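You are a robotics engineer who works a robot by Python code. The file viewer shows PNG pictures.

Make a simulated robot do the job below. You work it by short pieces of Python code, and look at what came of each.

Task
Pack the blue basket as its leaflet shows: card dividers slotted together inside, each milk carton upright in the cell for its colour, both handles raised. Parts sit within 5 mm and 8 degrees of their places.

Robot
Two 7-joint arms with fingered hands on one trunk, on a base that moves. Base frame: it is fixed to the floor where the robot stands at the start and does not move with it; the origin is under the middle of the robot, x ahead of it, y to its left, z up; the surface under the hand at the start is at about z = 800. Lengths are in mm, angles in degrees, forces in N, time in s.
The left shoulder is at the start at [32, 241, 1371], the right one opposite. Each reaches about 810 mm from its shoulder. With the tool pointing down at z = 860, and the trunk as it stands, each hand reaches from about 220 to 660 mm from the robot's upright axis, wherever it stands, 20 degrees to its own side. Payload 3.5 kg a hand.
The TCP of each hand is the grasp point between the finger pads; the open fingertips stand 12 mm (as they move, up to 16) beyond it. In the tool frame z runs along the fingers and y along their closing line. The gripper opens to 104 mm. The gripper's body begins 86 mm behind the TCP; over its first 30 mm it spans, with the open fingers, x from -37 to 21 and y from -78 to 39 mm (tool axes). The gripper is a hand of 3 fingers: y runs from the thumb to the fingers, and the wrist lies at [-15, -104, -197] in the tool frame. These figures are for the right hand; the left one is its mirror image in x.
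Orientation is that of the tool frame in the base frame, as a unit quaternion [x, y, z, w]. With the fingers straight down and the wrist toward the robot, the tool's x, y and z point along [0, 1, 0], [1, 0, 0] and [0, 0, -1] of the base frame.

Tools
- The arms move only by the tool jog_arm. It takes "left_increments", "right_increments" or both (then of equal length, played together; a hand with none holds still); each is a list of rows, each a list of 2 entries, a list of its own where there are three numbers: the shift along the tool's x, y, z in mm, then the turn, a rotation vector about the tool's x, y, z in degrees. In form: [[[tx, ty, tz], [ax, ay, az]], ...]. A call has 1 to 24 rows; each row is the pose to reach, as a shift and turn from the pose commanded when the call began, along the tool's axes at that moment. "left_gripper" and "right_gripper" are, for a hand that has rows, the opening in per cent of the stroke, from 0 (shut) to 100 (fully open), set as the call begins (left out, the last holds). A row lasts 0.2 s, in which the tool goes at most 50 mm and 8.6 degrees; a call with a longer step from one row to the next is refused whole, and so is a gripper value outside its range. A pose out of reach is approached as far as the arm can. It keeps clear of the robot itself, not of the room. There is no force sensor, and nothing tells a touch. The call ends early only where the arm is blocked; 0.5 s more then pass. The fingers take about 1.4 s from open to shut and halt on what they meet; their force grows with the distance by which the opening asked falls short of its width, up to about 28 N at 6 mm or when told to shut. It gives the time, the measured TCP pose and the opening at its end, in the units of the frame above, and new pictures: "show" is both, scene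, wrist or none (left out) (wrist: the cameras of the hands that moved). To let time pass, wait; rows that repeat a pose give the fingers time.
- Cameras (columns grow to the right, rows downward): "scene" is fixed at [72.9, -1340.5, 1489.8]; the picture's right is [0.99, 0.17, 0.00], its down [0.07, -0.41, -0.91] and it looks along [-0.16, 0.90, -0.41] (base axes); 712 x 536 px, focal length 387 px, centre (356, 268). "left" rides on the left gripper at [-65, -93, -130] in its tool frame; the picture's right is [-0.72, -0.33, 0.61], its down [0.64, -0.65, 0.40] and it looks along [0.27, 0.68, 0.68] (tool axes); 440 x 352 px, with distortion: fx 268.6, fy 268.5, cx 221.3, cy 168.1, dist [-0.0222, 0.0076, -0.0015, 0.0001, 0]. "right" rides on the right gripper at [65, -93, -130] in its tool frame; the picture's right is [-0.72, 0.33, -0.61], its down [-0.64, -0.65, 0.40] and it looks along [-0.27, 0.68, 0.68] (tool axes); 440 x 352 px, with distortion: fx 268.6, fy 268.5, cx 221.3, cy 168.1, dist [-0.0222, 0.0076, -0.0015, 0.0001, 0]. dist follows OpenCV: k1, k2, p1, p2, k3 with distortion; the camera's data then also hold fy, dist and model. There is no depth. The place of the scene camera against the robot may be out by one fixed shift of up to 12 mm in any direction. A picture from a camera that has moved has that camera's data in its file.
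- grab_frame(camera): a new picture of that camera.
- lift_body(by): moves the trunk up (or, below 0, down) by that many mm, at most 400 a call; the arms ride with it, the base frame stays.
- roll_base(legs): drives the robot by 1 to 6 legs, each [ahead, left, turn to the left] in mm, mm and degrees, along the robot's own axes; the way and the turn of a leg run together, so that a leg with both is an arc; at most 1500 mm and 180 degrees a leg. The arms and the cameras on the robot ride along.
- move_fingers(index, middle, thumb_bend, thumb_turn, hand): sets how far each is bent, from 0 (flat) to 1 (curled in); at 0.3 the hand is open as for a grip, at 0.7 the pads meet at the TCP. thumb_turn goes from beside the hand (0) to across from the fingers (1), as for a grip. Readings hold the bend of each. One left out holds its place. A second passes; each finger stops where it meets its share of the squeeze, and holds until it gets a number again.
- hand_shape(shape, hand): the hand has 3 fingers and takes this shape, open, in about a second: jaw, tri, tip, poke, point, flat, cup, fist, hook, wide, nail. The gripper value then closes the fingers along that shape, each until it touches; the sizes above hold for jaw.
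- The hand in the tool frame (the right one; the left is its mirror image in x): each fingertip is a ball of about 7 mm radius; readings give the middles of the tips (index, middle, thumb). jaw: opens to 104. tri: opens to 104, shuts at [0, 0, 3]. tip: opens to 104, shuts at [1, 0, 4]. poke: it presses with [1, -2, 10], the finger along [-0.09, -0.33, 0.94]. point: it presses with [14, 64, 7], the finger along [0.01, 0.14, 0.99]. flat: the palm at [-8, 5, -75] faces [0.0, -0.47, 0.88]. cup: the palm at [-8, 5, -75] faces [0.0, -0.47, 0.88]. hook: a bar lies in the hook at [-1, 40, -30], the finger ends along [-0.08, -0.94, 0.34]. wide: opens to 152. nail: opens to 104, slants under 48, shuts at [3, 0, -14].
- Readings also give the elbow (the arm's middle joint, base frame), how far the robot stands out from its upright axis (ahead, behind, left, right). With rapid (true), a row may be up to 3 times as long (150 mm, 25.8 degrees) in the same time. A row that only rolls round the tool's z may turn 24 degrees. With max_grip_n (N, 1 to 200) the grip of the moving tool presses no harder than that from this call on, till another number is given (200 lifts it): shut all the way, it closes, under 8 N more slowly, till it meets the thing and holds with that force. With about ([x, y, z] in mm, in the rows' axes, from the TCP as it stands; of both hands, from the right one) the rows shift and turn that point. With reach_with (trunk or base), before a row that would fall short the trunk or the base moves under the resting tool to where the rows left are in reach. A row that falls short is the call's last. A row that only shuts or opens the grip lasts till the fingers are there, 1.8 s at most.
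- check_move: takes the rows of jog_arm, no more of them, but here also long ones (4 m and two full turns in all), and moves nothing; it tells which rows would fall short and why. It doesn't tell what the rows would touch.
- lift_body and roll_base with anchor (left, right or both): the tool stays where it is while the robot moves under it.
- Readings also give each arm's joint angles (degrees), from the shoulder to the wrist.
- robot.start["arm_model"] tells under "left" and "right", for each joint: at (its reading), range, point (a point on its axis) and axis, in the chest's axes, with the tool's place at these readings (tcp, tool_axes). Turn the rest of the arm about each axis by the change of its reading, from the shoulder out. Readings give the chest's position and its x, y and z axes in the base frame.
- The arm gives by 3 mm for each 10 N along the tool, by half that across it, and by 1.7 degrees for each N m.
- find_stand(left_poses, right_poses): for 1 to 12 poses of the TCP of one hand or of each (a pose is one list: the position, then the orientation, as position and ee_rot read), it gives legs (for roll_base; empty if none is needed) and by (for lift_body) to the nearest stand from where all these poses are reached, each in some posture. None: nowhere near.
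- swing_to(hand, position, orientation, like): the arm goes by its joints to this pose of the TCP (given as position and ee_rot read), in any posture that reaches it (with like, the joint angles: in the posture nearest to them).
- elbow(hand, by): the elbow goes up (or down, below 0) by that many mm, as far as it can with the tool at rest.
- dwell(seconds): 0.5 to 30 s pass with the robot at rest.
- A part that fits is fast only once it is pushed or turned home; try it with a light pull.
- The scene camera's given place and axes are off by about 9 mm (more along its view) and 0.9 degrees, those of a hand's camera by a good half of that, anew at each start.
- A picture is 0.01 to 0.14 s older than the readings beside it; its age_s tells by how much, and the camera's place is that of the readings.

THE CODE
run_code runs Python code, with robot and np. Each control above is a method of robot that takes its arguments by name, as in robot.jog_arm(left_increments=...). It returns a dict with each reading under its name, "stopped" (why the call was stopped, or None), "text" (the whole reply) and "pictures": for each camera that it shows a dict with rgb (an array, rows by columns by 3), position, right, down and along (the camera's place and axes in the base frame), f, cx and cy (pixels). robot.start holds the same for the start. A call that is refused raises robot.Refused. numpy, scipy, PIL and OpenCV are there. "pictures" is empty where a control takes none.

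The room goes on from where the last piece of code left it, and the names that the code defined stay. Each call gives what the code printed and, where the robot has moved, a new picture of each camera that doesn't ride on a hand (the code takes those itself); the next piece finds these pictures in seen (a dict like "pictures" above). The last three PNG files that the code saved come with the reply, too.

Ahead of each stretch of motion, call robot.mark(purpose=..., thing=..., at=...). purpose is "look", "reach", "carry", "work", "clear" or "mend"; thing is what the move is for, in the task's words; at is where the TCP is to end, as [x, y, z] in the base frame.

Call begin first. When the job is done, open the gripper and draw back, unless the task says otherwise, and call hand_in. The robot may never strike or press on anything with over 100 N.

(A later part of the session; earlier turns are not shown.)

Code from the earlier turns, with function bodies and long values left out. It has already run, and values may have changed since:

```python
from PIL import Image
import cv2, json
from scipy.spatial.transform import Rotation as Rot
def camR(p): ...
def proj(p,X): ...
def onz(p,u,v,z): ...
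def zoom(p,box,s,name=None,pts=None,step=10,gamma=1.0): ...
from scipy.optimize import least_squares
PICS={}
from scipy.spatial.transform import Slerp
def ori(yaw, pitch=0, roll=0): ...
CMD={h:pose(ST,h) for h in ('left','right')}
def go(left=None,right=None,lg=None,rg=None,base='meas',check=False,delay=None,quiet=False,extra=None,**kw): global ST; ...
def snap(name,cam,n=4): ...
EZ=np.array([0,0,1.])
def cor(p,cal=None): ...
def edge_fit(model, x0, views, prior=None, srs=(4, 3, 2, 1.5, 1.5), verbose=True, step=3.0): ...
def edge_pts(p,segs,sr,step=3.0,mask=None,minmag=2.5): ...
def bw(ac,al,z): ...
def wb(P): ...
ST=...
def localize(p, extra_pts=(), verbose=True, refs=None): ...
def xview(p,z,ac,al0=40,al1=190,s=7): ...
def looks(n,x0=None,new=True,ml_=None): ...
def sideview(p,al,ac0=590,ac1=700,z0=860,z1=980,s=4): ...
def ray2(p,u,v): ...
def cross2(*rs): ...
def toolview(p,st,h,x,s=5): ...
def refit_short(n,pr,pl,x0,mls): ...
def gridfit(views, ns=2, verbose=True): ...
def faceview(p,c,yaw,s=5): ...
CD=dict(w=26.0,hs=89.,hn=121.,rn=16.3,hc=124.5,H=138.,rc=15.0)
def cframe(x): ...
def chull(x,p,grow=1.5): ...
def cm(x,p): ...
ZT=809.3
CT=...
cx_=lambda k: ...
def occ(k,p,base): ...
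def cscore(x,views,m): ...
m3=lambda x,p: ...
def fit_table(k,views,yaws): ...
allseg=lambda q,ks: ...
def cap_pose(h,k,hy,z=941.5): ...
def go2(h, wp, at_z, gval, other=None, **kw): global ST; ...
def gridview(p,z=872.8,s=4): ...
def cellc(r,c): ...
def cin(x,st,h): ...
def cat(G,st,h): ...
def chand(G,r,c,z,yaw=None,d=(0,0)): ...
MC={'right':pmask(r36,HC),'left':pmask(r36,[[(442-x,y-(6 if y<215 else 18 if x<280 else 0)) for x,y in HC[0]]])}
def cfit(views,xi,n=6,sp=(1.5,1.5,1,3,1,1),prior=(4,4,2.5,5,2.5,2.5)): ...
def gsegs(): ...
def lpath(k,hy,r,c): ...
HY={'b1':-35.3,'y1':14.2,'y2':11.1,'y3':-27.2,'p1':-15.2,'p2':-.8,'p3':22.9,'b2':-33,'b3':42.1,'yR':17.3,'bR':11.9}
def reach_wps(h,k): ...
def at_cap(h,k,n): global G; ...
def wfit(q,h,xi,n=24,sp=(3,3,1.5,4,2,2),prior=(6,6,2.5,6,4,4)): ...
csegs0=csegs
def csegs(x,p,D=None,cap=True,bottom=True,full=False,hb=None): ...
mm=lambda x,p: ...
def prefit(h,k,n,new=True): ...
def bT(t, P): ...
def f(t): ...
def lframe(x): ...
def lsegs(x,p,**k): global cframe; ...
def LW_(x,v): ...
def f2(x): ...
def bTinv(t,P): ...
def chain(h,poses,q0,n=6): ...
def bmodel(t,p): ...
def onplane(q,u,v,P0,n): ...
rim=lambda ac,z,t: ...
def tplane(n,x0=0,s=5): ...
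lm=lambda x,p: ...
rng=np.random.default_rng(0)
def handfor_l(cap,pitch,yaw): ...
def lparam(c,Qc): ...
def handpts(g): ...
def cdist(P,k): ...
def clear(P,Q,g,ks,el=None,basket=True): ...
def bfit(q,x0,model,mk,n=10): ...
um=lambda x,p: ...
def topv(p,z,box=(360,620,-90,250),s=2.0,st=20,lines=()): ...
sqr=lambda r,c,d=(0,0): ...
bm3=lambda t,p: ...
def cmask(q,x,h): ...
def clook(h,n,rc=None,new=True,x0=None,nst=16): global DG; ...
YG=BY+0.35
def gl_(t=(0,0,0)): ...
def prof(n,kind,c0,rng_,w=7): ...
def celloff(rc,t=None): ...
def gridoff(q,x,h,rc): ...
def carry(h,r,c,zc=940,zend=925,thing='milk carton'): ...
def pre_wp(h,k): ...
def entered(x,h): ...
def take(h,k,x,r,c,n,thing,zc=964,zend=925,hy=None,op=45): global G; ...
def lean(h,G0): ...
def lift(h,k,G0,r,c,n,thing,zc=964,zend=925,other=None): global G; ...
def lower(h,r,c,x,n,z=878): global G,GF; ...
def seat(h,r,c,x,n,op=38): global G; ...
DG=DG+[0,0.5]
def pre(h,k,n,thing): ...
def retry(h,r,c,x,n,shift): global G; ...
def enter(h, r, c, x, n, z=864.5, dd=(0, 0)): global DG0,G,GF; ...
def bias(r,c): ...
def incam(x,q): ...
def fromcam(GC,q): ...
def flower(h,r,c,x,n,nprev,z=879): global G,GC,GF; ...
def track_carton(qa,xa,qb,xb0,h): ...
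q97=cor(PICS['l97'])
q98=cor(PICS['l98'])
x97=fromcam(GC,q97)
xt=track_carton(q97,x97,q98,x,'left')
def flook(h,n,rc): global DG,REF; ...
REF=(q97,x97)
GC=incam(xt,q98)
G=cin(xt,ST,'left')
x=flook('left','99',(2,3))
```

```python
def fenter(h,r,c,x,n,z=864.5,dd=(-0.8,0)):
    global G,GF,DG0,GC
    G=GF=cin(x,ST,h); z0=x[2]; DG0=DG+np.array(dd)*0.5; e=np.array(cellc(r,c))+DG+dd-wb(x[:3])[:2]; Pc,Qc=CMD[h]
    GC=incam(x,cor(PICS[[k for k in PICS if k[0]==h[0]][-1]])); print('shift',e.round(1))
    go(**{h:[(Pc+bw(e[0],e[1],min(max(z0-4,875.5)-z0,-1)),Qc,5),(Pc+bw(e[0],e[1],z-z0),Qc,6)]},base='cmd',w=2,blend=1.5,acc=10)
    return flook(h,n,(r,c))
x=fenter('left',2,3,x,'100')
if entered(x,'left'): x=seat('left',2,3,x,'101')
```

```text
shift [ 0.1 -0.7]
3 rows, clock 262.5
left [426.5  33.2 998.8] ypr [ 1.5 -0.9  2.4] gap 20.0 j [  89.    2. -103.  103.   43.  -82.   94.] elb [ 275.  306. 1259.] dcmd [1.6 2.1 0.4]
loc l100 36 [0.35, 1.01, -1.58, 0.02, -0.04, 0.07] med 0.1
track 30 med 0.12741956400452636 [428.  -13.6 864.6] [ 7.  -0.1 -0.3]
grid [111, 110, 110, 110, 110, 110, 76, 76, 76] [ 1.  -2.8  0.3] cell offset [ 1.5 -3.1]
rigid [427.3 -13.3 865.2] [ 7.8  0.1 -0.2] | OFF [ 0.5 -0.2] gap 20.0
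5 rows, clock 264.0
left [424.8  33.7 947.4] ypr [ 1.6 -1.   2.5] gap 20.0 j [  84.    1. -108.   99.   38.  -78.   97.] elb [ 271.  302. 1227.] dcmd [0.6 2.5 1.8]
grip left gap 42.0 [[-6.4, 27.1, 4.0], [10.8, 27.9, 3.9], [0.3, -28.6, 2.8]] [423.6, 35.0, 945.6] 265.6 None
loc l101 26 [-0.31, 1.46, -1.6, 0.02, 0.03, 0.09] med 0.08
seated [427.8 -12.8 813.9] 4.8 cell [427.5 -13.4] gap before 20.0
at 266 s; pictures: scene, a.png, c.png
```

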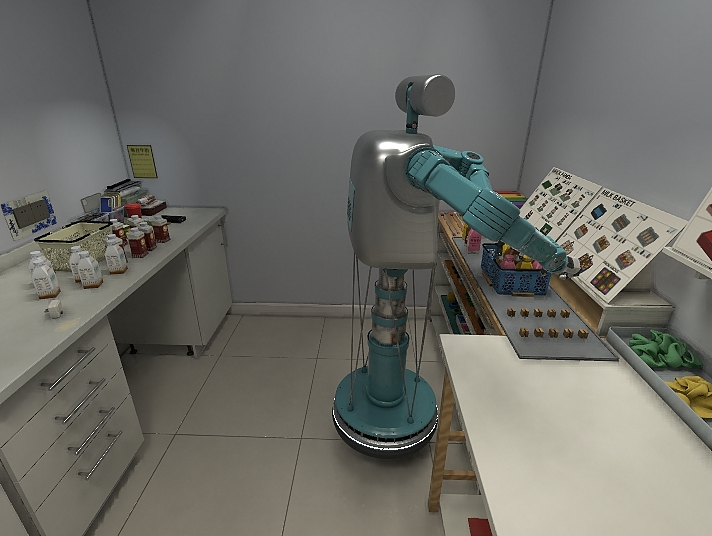

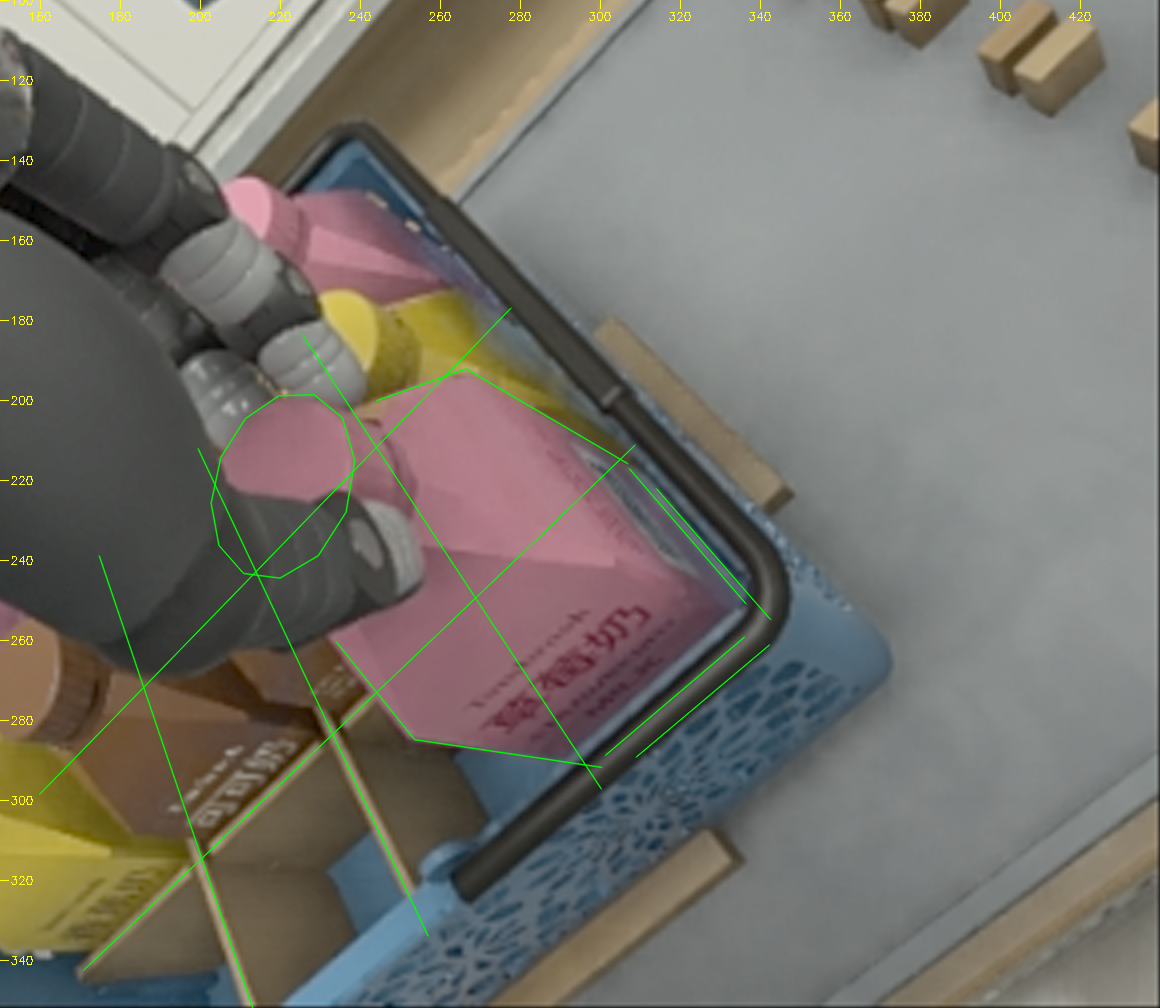

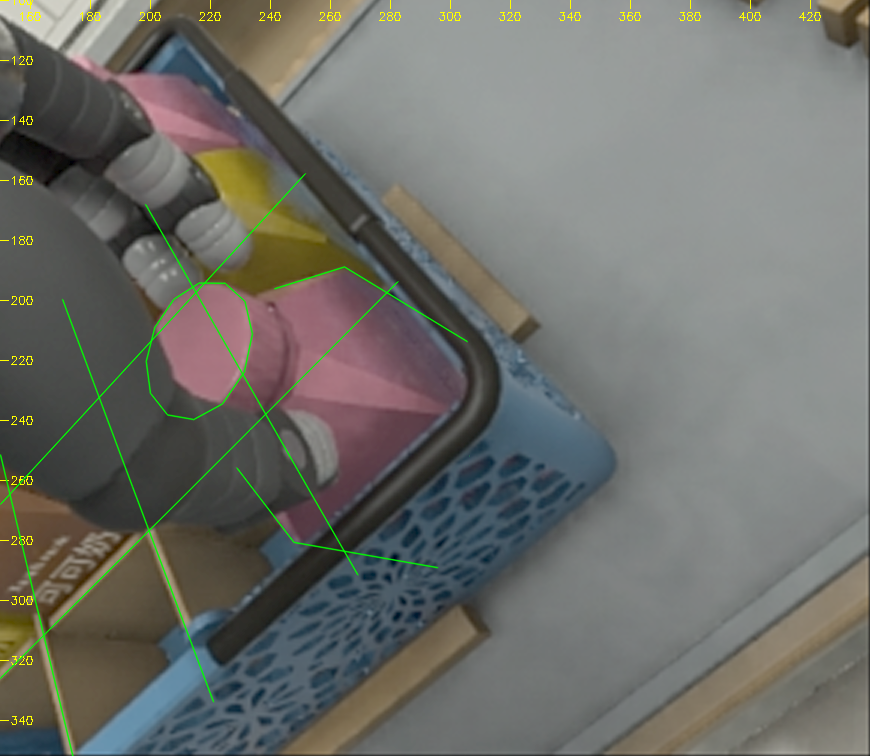

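```python
mm_=lambda x,p:csegs([x[0],x[1],ZT,x[2],0,0],p,full=False)
for k,names in (('y3',['l46','l96','l50','l89']),('b2',['l46','l96']),('p2',['l96'])):
    vs=[(cor(PICS[n]),MC['left']) for n in names if ((np.r_[CT[k][:2],880]-cor(PICS[n])['position'])@cor(PICS[n])['along'])>60]; res=[]
    for dy_ in (np.arange(-45,45,6) if k!='p2' else (-3,0,3)):
        for dx,dy in ((0,0),(3,-2),(0,-4)):
            y=edge_fit(mm_,np.array(CT[k])+[dx,dy,dy_],vs,prior=[4,4,5],srs=(5,3,1.5,1),verbose=False); res.append((cscore(y,vs,mm_),y))
    res.sort(key=lambda a:-a[0]); print(k,len(vs),np.round(CT[k],1),[(int(a[0]),a[1].round(1).tolist()) for a in res[:4]]); globals()['f_'+k]=res[0][1]
q=cor(PICS['l46']); zoom(q,(180,270,440,352),4,'a.png',step=20,gamma=.6,pts=[np.array(s_) for y in (f_y3,f_b2) for s_ in mm_(y,q)])
```

```text
y3 4 [349.3 587.6  62.8] [(50, [352.9, 585.0, 25.9]), (49, [352.9, 585.0, 26.2]), (49, [353.0, 585.0, 30.0]), (48, [353.0, 585.0, 29.9])]
b2 2 [357.  504.6  56.8] [(44, [357.0, 504.7, 100.2]), (43, [357.0, 504.7, 17.3]), (43, [357.0, 504.7, 17.2]), (43, [356.9, 504.7, 86.6])]
p2 1 [352.4 424.5  -0.8] [(70, [353.9, 424.9, -6.9]), (67, [354.1, 424.6, -0.4]), (67, [354.1, 424.5, 1.0]), (67, [354.1, 424.5, 1.0])]
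at 266 s; pictures: a.png
```

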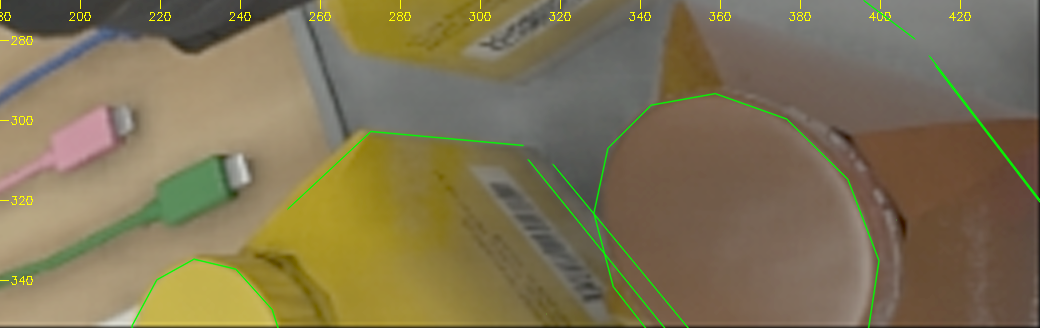

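```python
c_=onz(q,350,269,ZT+88)-[357,504.7,0]; print(np.degrees(np.arctan2(c_[1],c_[0]))-45,np.linalg.norm(c_[:2]))
CT['y3']=[353,585,26]; HY['y3']=26; CT['p2']=[354,424.6,0]; HY['p2']=0
yb=(np.degrees(np.arctan2(c_[1],c_[0]))-45+45)%90-45; CT['b2']=[357,504.7,yb]; HY['b2']=yb; print(yb)
wp,g=pre_wp('left','y3'); go(left=wp+[(g,ori(26))],check=True)
x=pre('left','y3','102','yellow milk carton')
```

```text
-38.503244371115976 36.32931814633755
-38.503244371115976
16 rows: every row is in reach
left fingertips at the last pose, as now bent (base frame): [[385.0, 588.0, 936.0], [379.0, 604.0, 936.0], [333.0, 570.0, 937.0]]
15 rows, clock 269.0
left [358.4 582.9 966.3] ypr [25.6 -0.1 -0.3] gap 40.3 j [  96.   75. -116.   95.   58.  -36.   51.] elb [   2.  546. 1280.] dcmd [-2.3  3.2  1.5]
localize: too few 0
y3 scores [97, 97, 97, 97, 97, 97] [352.9 585.5 810.   28.2] was [353.  585.  809.3  26. ]
at 269 s; pictures: scene, a.png
```

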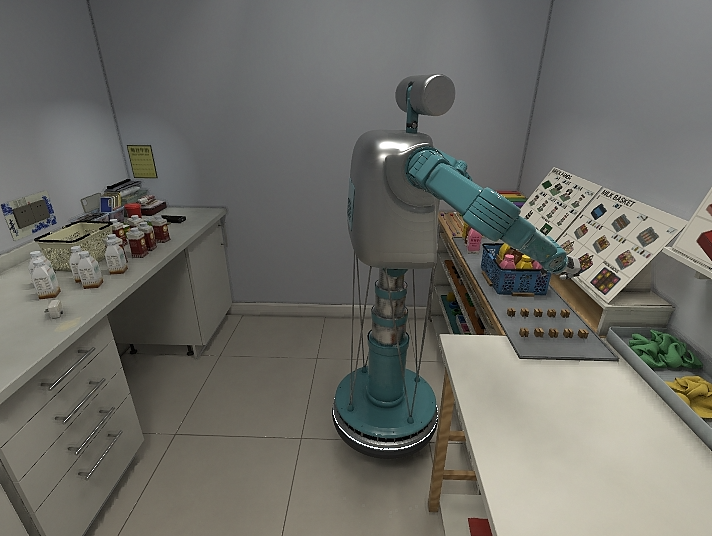

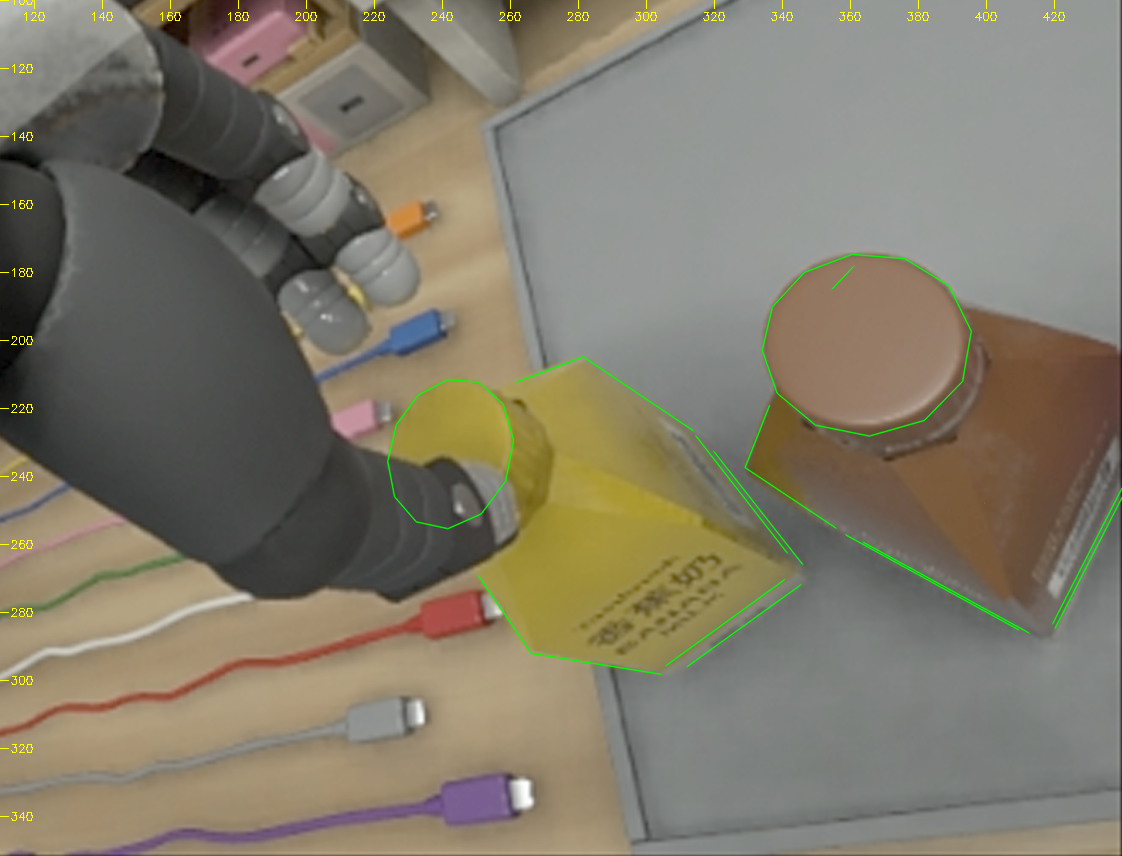

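```python
def take(h,k,x,r,c,n,thing,zc=964,zend=925,hy=None,op=45):
    global G
    CT[k]=[x[0],x[1],x[3]]; hy=x[3] if hy is None else hy
    g,Qg=cap_pose(h,k,hy,z=940.6+np.clip(x[2]-ZT,-1.5,1.5)*0.7); g=g+Qg.apply([0.7,0,0])
    kw={h[0]+'g':op} if ST[h+'_finger_gap']<43 else {}
    go(**{h:[(g+18*EZ,Qg,10),(g,Qg,14)]},v=20,acc=12,blend=5,**kw)
    G0=cin(x,ST,h); print('cap in hand before',G0[0]+G0[1].apply([0,0,130]))
    G0=(G0[0],G0[1]*Rot.from_euler('z',1.2,degrees=True))
    return lift(h,k,G0,r,c,n,thing,zc,zend)
x=take('left','y3',x,2,2,'103','yellow milk carton',zc=964,zend=929)
```

```text
3 rows, clock 270.0
left [353.4 582.9 941.9] ypr [28.  -0.1  0.2] gap 46.3 j [  92.   74. -116.   95.   50.  -35.   60.] elb [  10.  544. 1273.] dcmd [-2.4  2.3  2.3]
cap in hand before [2.6 0.8 1.9]
grip left gap 24.2 [[-5.9, 15.8, 3.6], [10.5, 20.1, 4.6], [-0.3, -18.7, 2.6]] [353.4, 582.9, 941.7] 271.6 None
19 rows, clock 275.9
left [ 422.6   94.1 1061.7] ypr [ 6.4 -0.7  2.6] gap 21.9 j [ 102.   12. -104.  113.   54.  -81.   98.] elb [ 258.  355. 1325.] dcmd [-0.5  1.2  1.5]
loc l103 58 [-0.46, 0.3, -1.26, -0.0, 0.01, 0.04] med 0.05
scores [125, 125, 125, 125, 125, 92] expected [430.1  44.4 930. ] [ 7.8 -0.4  0.1]
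grid [66, 66, 66, 66, 65, 54, 45, 43, 43] [ 0.4 -1.7  0.2] cell offset [ 0.5 -1.9]
carton bottom [433.5  44.1 928.9] yaw 9.6 tilt [-0.45, -0.2] cap in hand [5. 2. 3.] gap 21.9 OFF CELL [ 7.1 -3.1]
at 276 s; pictures: scene, a.png
```

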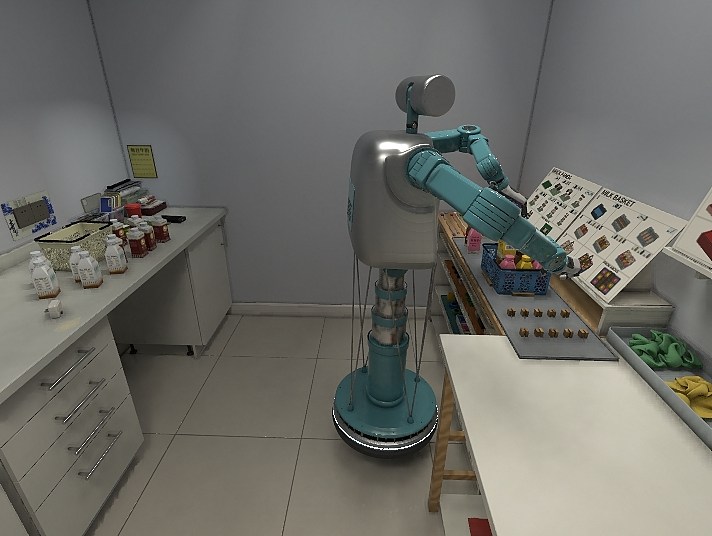

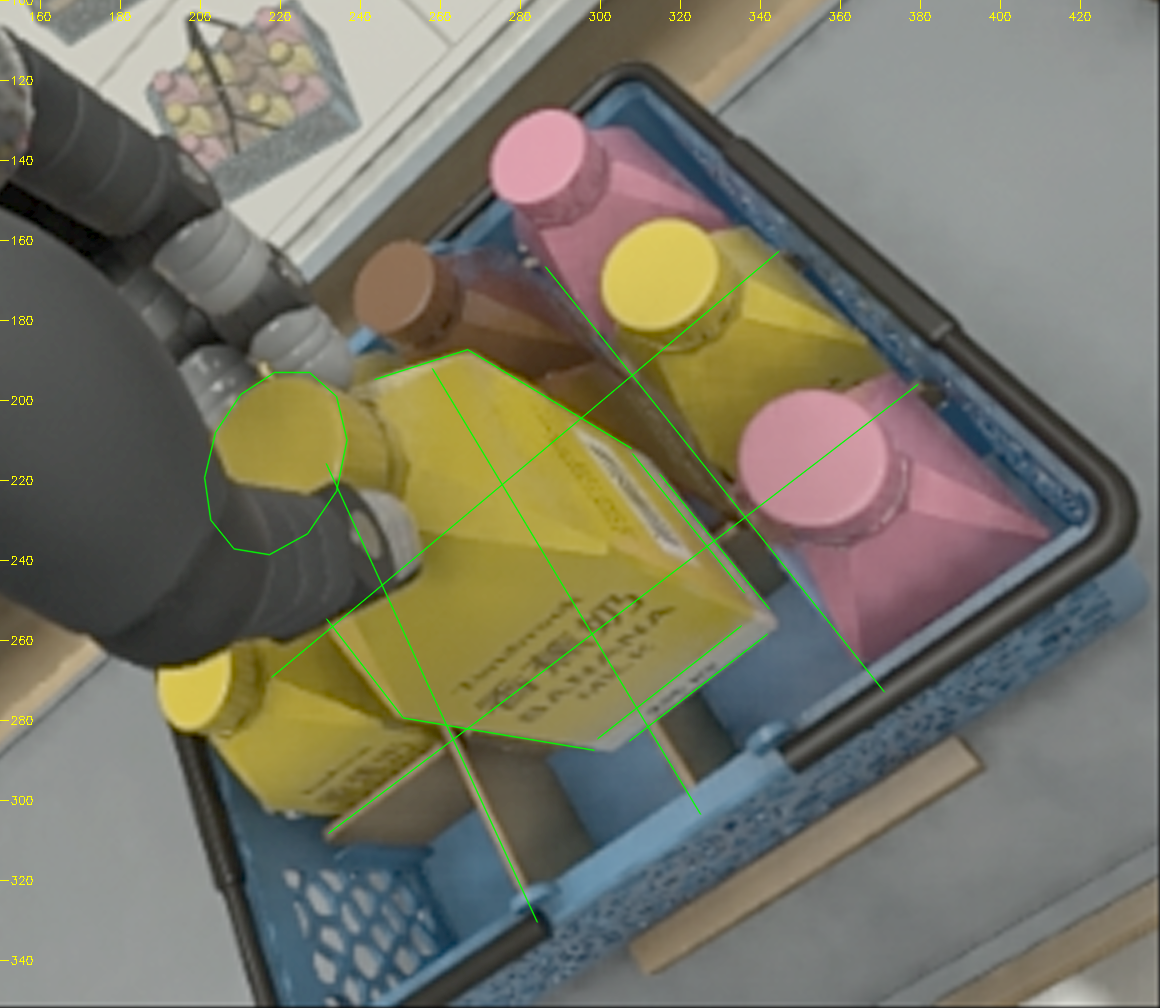

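```python
def flower(h,r,c,x,n,nprev,z=878.5):
    global G,GF,GC,REF
    q0=cor(PICS[h[0]+nprev]); REF=(q0,x); GC=incam(x,q0); G=cin(x,ST,h); z0=x[2]; b=bias(r,c)*[.85,1]+DG
    go(**{h:[chand(G,r,c,z0-9,YG,d=b)+(8,),chand(G,r,c,901,YG,d=b)+(12,),chand(G,r,c,892,YG,d=DG)+(9,),chand(G,r,c,z,YG,d=DG)+(8,)]},w=3,blend=3,acc=16)
    x=flook(h,n,(r,c)); GF=cin(x,ST,h); return x
T0=np.array([0.0,-2.7,0.3]); DG=celloff((2,2)); print(DG)
x=flower('left',2,2,x,'104','103')
print('S1',prof('l104','S',76,(410,430)),'S0',prof('l104','S',135,(415,448)),'F',prof('l104','L',455,(145,185)))
```

```text
[ 0.1 -3. ]
9 rows, clock 278.1
left [ 416.5   96.4 1010.6] ypr [ 4.7 -0.7  3.3] gap 21.5 j [  96.   11. -109.  112.   46.  -79.  100.] elb [ 265.  351. 1296.] dcmd [0.7 3.2 0.9]
loc l104 40 [-0.63, 0.81, -1.74, 0.02, 0.04, 0.03] med 0.06
track 43 med 0.12133923581851036 [427.3  49.6 878.2] [5.9 0.6 0.2]
grid [62, 62, 62, 62, 49, 49, 48, 47, 35] [ 0.9 -1.6  0.4] cell offset [ 1.1 -2. ]
rigid [427.7  48.5 878. ] [7.9 0.2 0. ] | OFF [0.2 2.6] gap 21.5
S1 (np.float64(80.6), np.float64(4.8)) S0 (np.float64(135.3), np.float64(3.0)) F (np.float64(455.4), np.float64(2.8))
at 278 s; pictures: scene, a.png
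```

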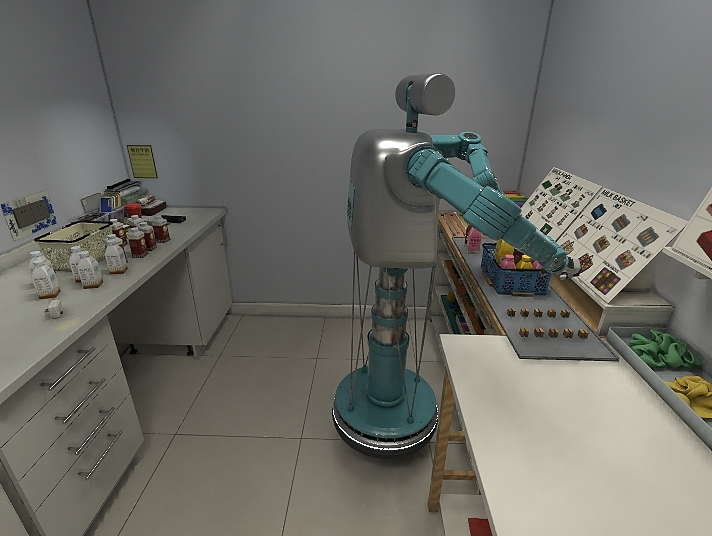

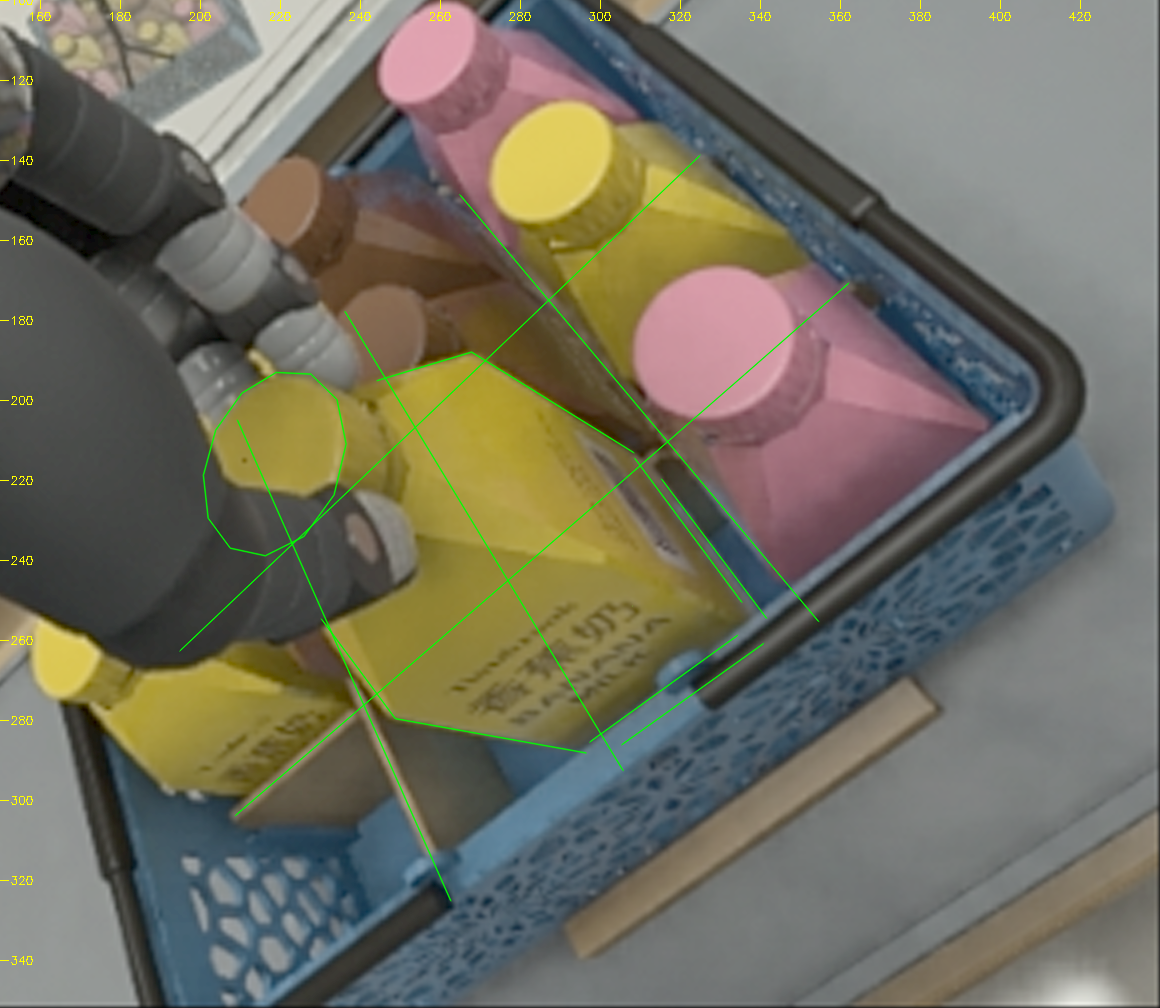

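```python
DG=np.array([0.6,-2.6]); GC=incam(x,cor(PICS['l104'])); G=cin(x,ST,'left')
go(left=[chand(G,2,2,877.3,YG-0.2,d=DG+[-0.6,0])],v=3,acc=5,w=1.5)
x=flook('left','105',(2,2))
Image.fromarray(topv(cor(PICS['l105']),872.8,(390,475,0,150),7,10,gl_(T0)+[[tuple(wb(cframe(x)[0]+cframe(x)[1].apply([a,b,0]))[:2]) for a,b in ((-26,-26),(-26,26),(26,26),(26,-26),(-26,-26))]])).save('b.png')
```

```text
2 rows, clock 278.7
left [ 415.6   93.9 1008.7] ypr [ 5.8 -0.6  2.9] gap 21.8 j [  96.   11. -109.  112.   46.  -79.  101.] elb [ 263.  353. 1293.] dcmd [ 1.1  2.5 -0.2]
loc l105 40 [-0.49, 0.0, -1.5, -0.02, 0.02, 0.04] med 0.06
track 43 med 0.1463090463573451 [426.   46.5 877.6] [ 7.1  0.1 -0.2]
grid [53, 53, 53, 53, 53, 53, 37, 37, 37] [ 0.3 -1.8  0.1] cell offset [ 0.4 -1.9]
rigid [425.3  47.  877.3] [7.  0.1 0.2] | OFF [-0.3 -0.7] gap 21.8
at 279 s; pictures: scene, a.png, b.png
```

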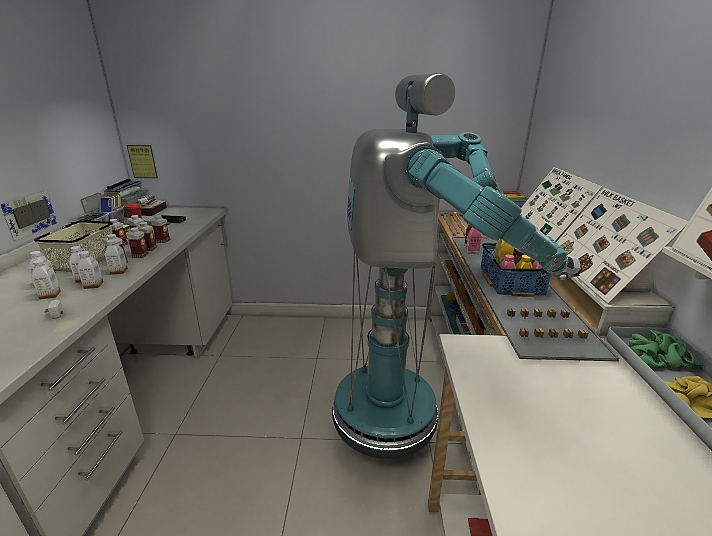

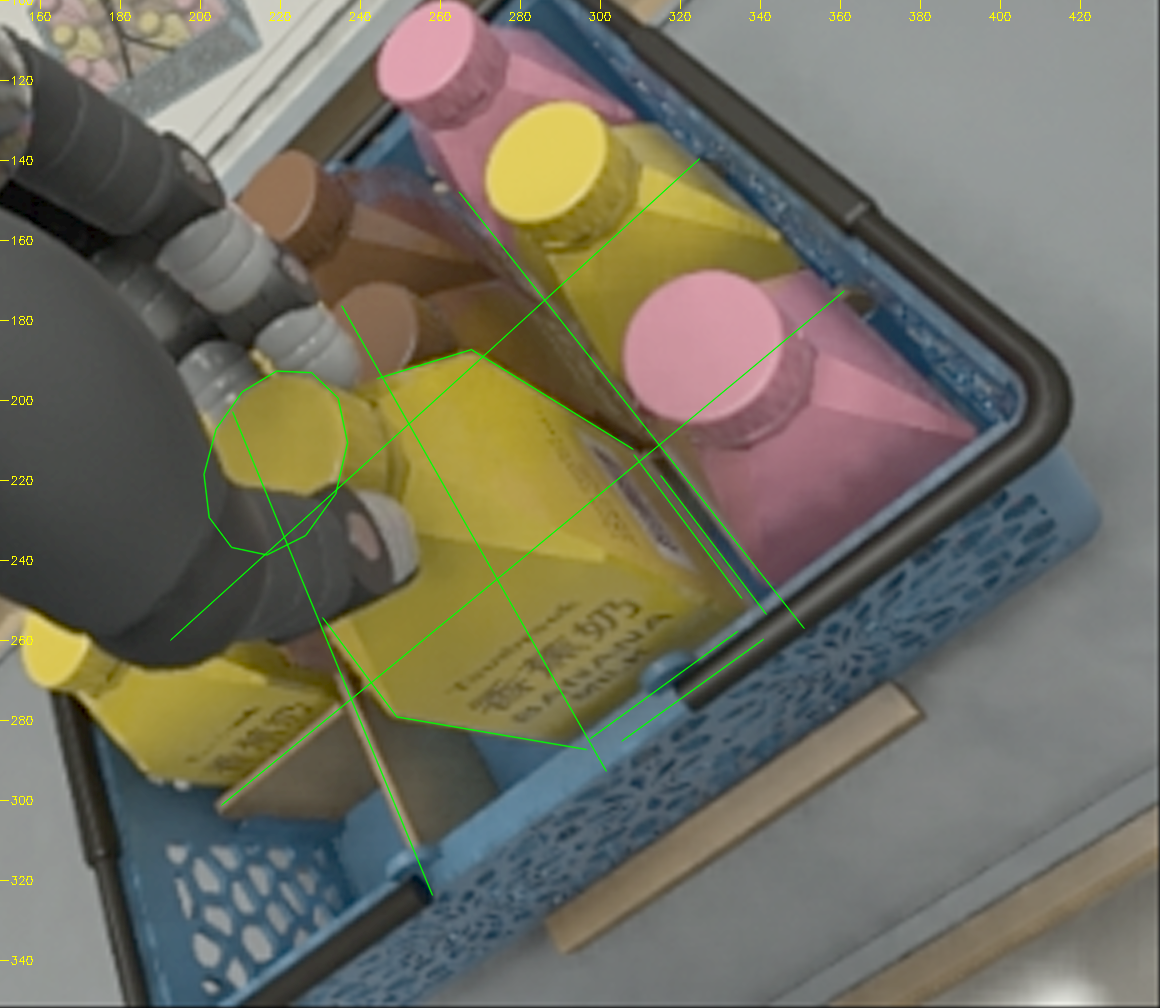

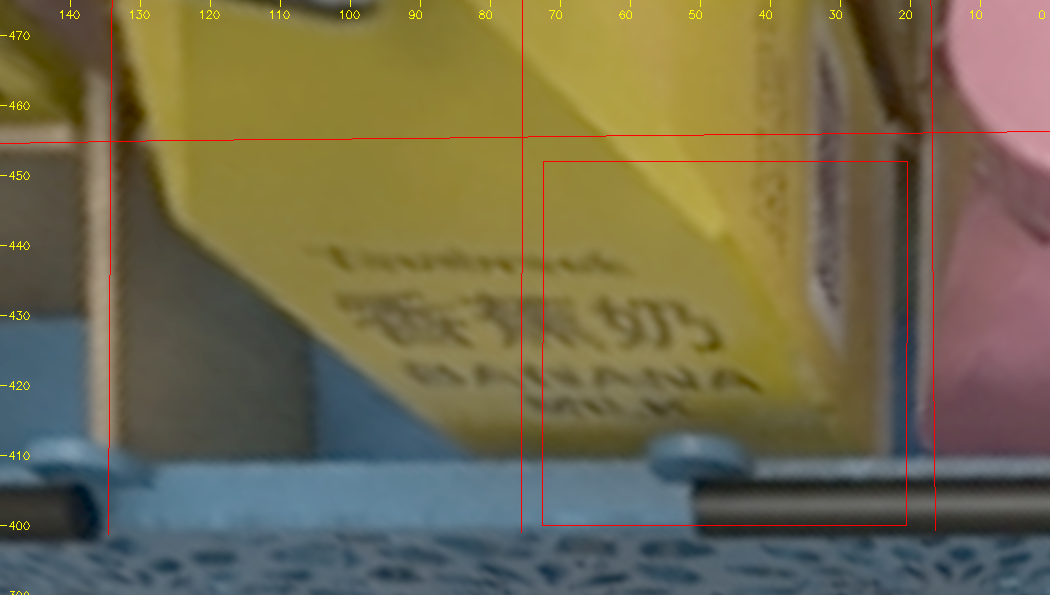

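```python
DG=np.array([0.4,-2.6])
x=fenter('left',2,2,x,'106')
if entered(x,'left'): x=seat('left',2,2,x,'107')
```

```text
shift [-0.5  0. ]
3 rows, clock 279.8
left [ 415.8   91.4 1001.7] ypr [ 5.9 -1.2  2.5] gap 22.2 j [  95.   10. -109.  111.   44.  -79.  102.] elb [ 264.  349. 1286.] dcmd [1.8 0.1 5.9]
loc l106 40 [-0.69, -0.13, -1.56, -0.03, 0.04, 0.04] med 0.06
track 2 med 6.1151784338130994 [428.2  47.6 869.9] [-4.8  2.  -0.4]
grid [56, 56, 56, 55, 47, 46, 39, 36, 31] [ 1.1 -1.2  0.4] cell offset [ 1.2 -1.6]
rigid [426.8  42.5 870.3] [ 7.2 -0.1 -0.7] | OFF [1.  0.1] gap 22.2
at 280 s; pictures: scene, a.png
```

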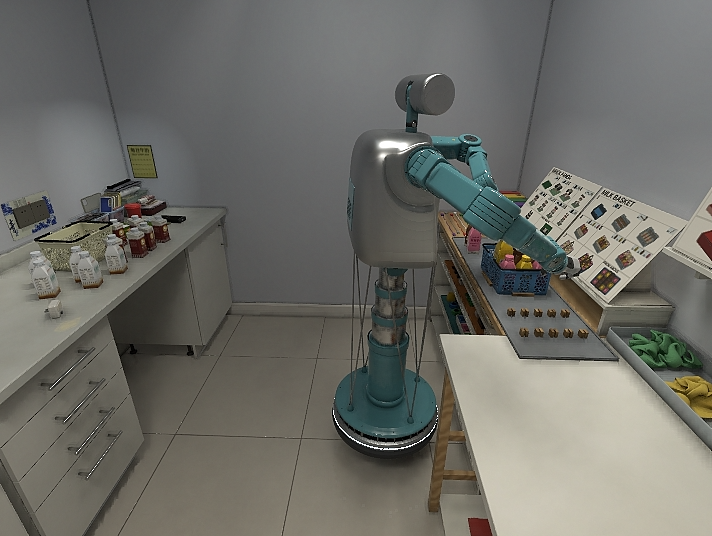

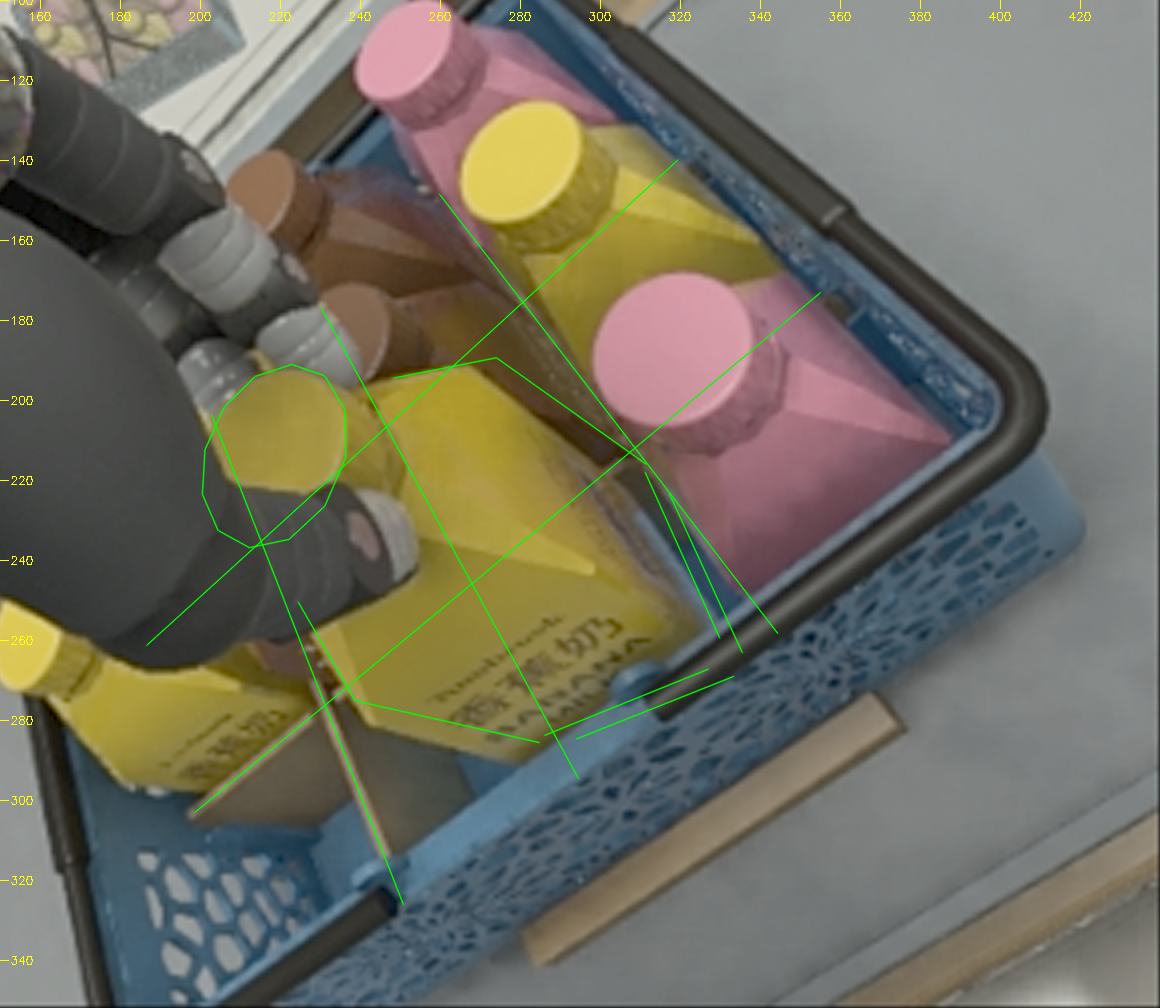

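```python
q106=cor(PICS['l106']); top=lambda x,p:csegs0(x,p,bottom=False,full=True); xi=fromcam(GC,q106); res=[]
for tx in (2,3,4,5,6):
    for dyaw in (-4,-2,0,2):
        x0=xi.copy(); x0[4]+=tx; x0[3]+=dyaw; x0[:2]+=130*np.radians(tx)*np.array([0,1.]); x0[2]=873
        y=edge_fit(top,x0,[(q106,MC['left'])],prior=(4,4,2,4,3,3),srs=(4,2,1.5,1),step=2,verbose=False); res.append((cscore(y,[(q106,MC['left'])],top),y))
res.sort(key=lambda a:-a[0])
for s_,y in res[:6]: print(s_,wb(y[:3]),y[3:])
xs_=res[0][1]
zoom(q106,(190,170,370,320),6.4,'a.png',step=20,gamma=.6,pts=[np.array(s_) for s_ in csegs0(xs_,q106,full=True)]); print(ST['left_fingertips'])
```

```text
84 [424.9  51.8 872.3] [7.4 4.  0.5]
84 [424.9  51.8 872.3] [7.4 4.  0.6]
83 [426.2  53.4 872.8] [4.6 4.7 0. ]
83 [424.8  51.8 872.2] [7.3 4.  0.6]
83 [424.9  51.8 872.3] [7.4 3.9 0.5]
83 [426.2  53.4 872.9] [ 4.6  4.7 -0. ]
[[-5.3, 15.5, 3.8], [10.0, 20.1, 2.4], [-0.4, -16.8, 2.6]]
at 280 s; pictures: a.png
```

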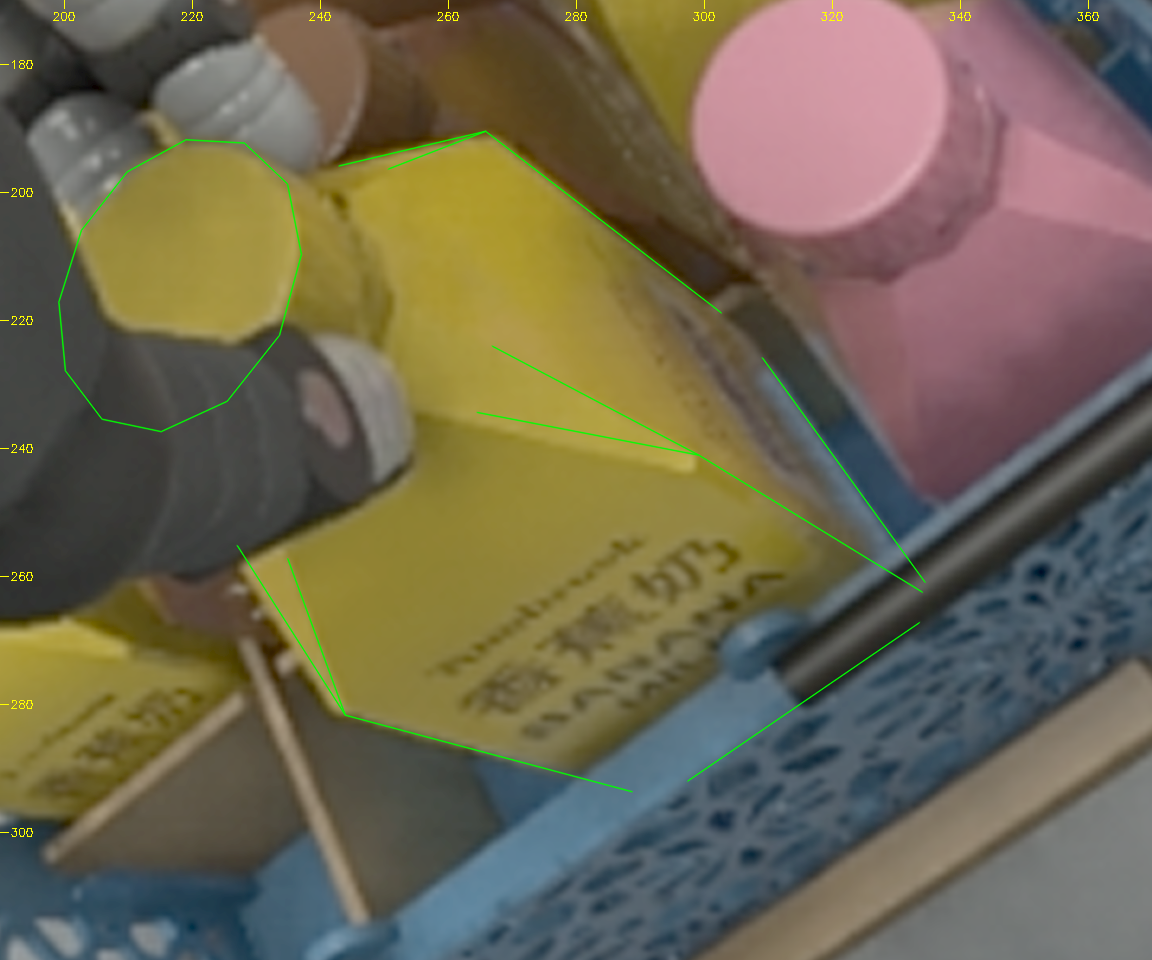

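```python
Gl=cin(xs_,ST,'left'); Gf=GF
G=(0.8*Gl[0]+0.2*Gf[0],Slerp([0,1],Rot.concatenate([Gf[1],Gl[1]]))(0.8))
DG=np.array([0.4,-2.7]); Pt,Qt=chand(G,2,2,878,YG,d=DG+[-0.5,-0.5]); Pc,Qc=CMD['left']
robot.mark(purpose='mend',thing='yellow milk carton',at=Pt.tolist())
go(left=[(Pc+13*EZ,Qc,8),(Pt-[1,2.5,0],Qt,4)],base='cmd',v=8,acc=8,w=2.5,blend=1)
q=localize(snap('l107','left')); xi=cat(G,ST,'left'); res=[]
for i in range(14):
    x0=xi.copy(); d=rng.normal(size=3)*[1.5,1,.7] if i else np.zeros(3); x0[3:]+=d; x0[:2]+=130*np.radians([-d[2],d[1]])
    y=edge_fit(top,x0,[(q,MC['left'])],prior=(3,3,1,3,2,2),srs=(4,2,1.5,1),step=2,verbose=False); res.append((cscore(y,[(q,MC['left'])],top),y))
res.sort(key=lambda a:-a[0]); print('exp',wb(xi[:3]),xi[3:])
for s_,y in res[:5]: print(s_,wb(y[:3]),y[3:])
x=res[0][1]
zoom(q,(190,170,370,320),6.4,'a.png',step=20,gamma=.6,pts=[np.array(s_) for s_ in csegs0(x,q,full=True)])
```

```text
5 rows, clock 281.1
left [ 415.5   95.7 1006.9] ypr [ 6.6 -1.  -0.4] gap 22.1 j [  95.   13. -109.  113.   44.  -78.  103.] elb [ 258.  360. 1292.] dcmd [ 0.3  3.7 -1.3]
loc l107 39 [-1.36, 1.55, -1.75, 0.03, 0.07, 0.02] med 0.06
exp [424.3  47.8 876.8] [8.  0.2 0.5]
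86 [428.   44.3 876.5] [ 7.6 -1.4 -0.9]
84 [428.8  44.9 876.6] [ 7.9 -0.5 -1.6]
84 [428.8  44.9 876.6] [ 7.9 -0.6 -1.6]
84 [428.8  44.9 876.6] [ 7.9 -0.6 -1.6]
84 [428.8  44.9 876.6] [ 7.9 -0.5 -1.6]
at 281 s; pictures: scene, a.png
```

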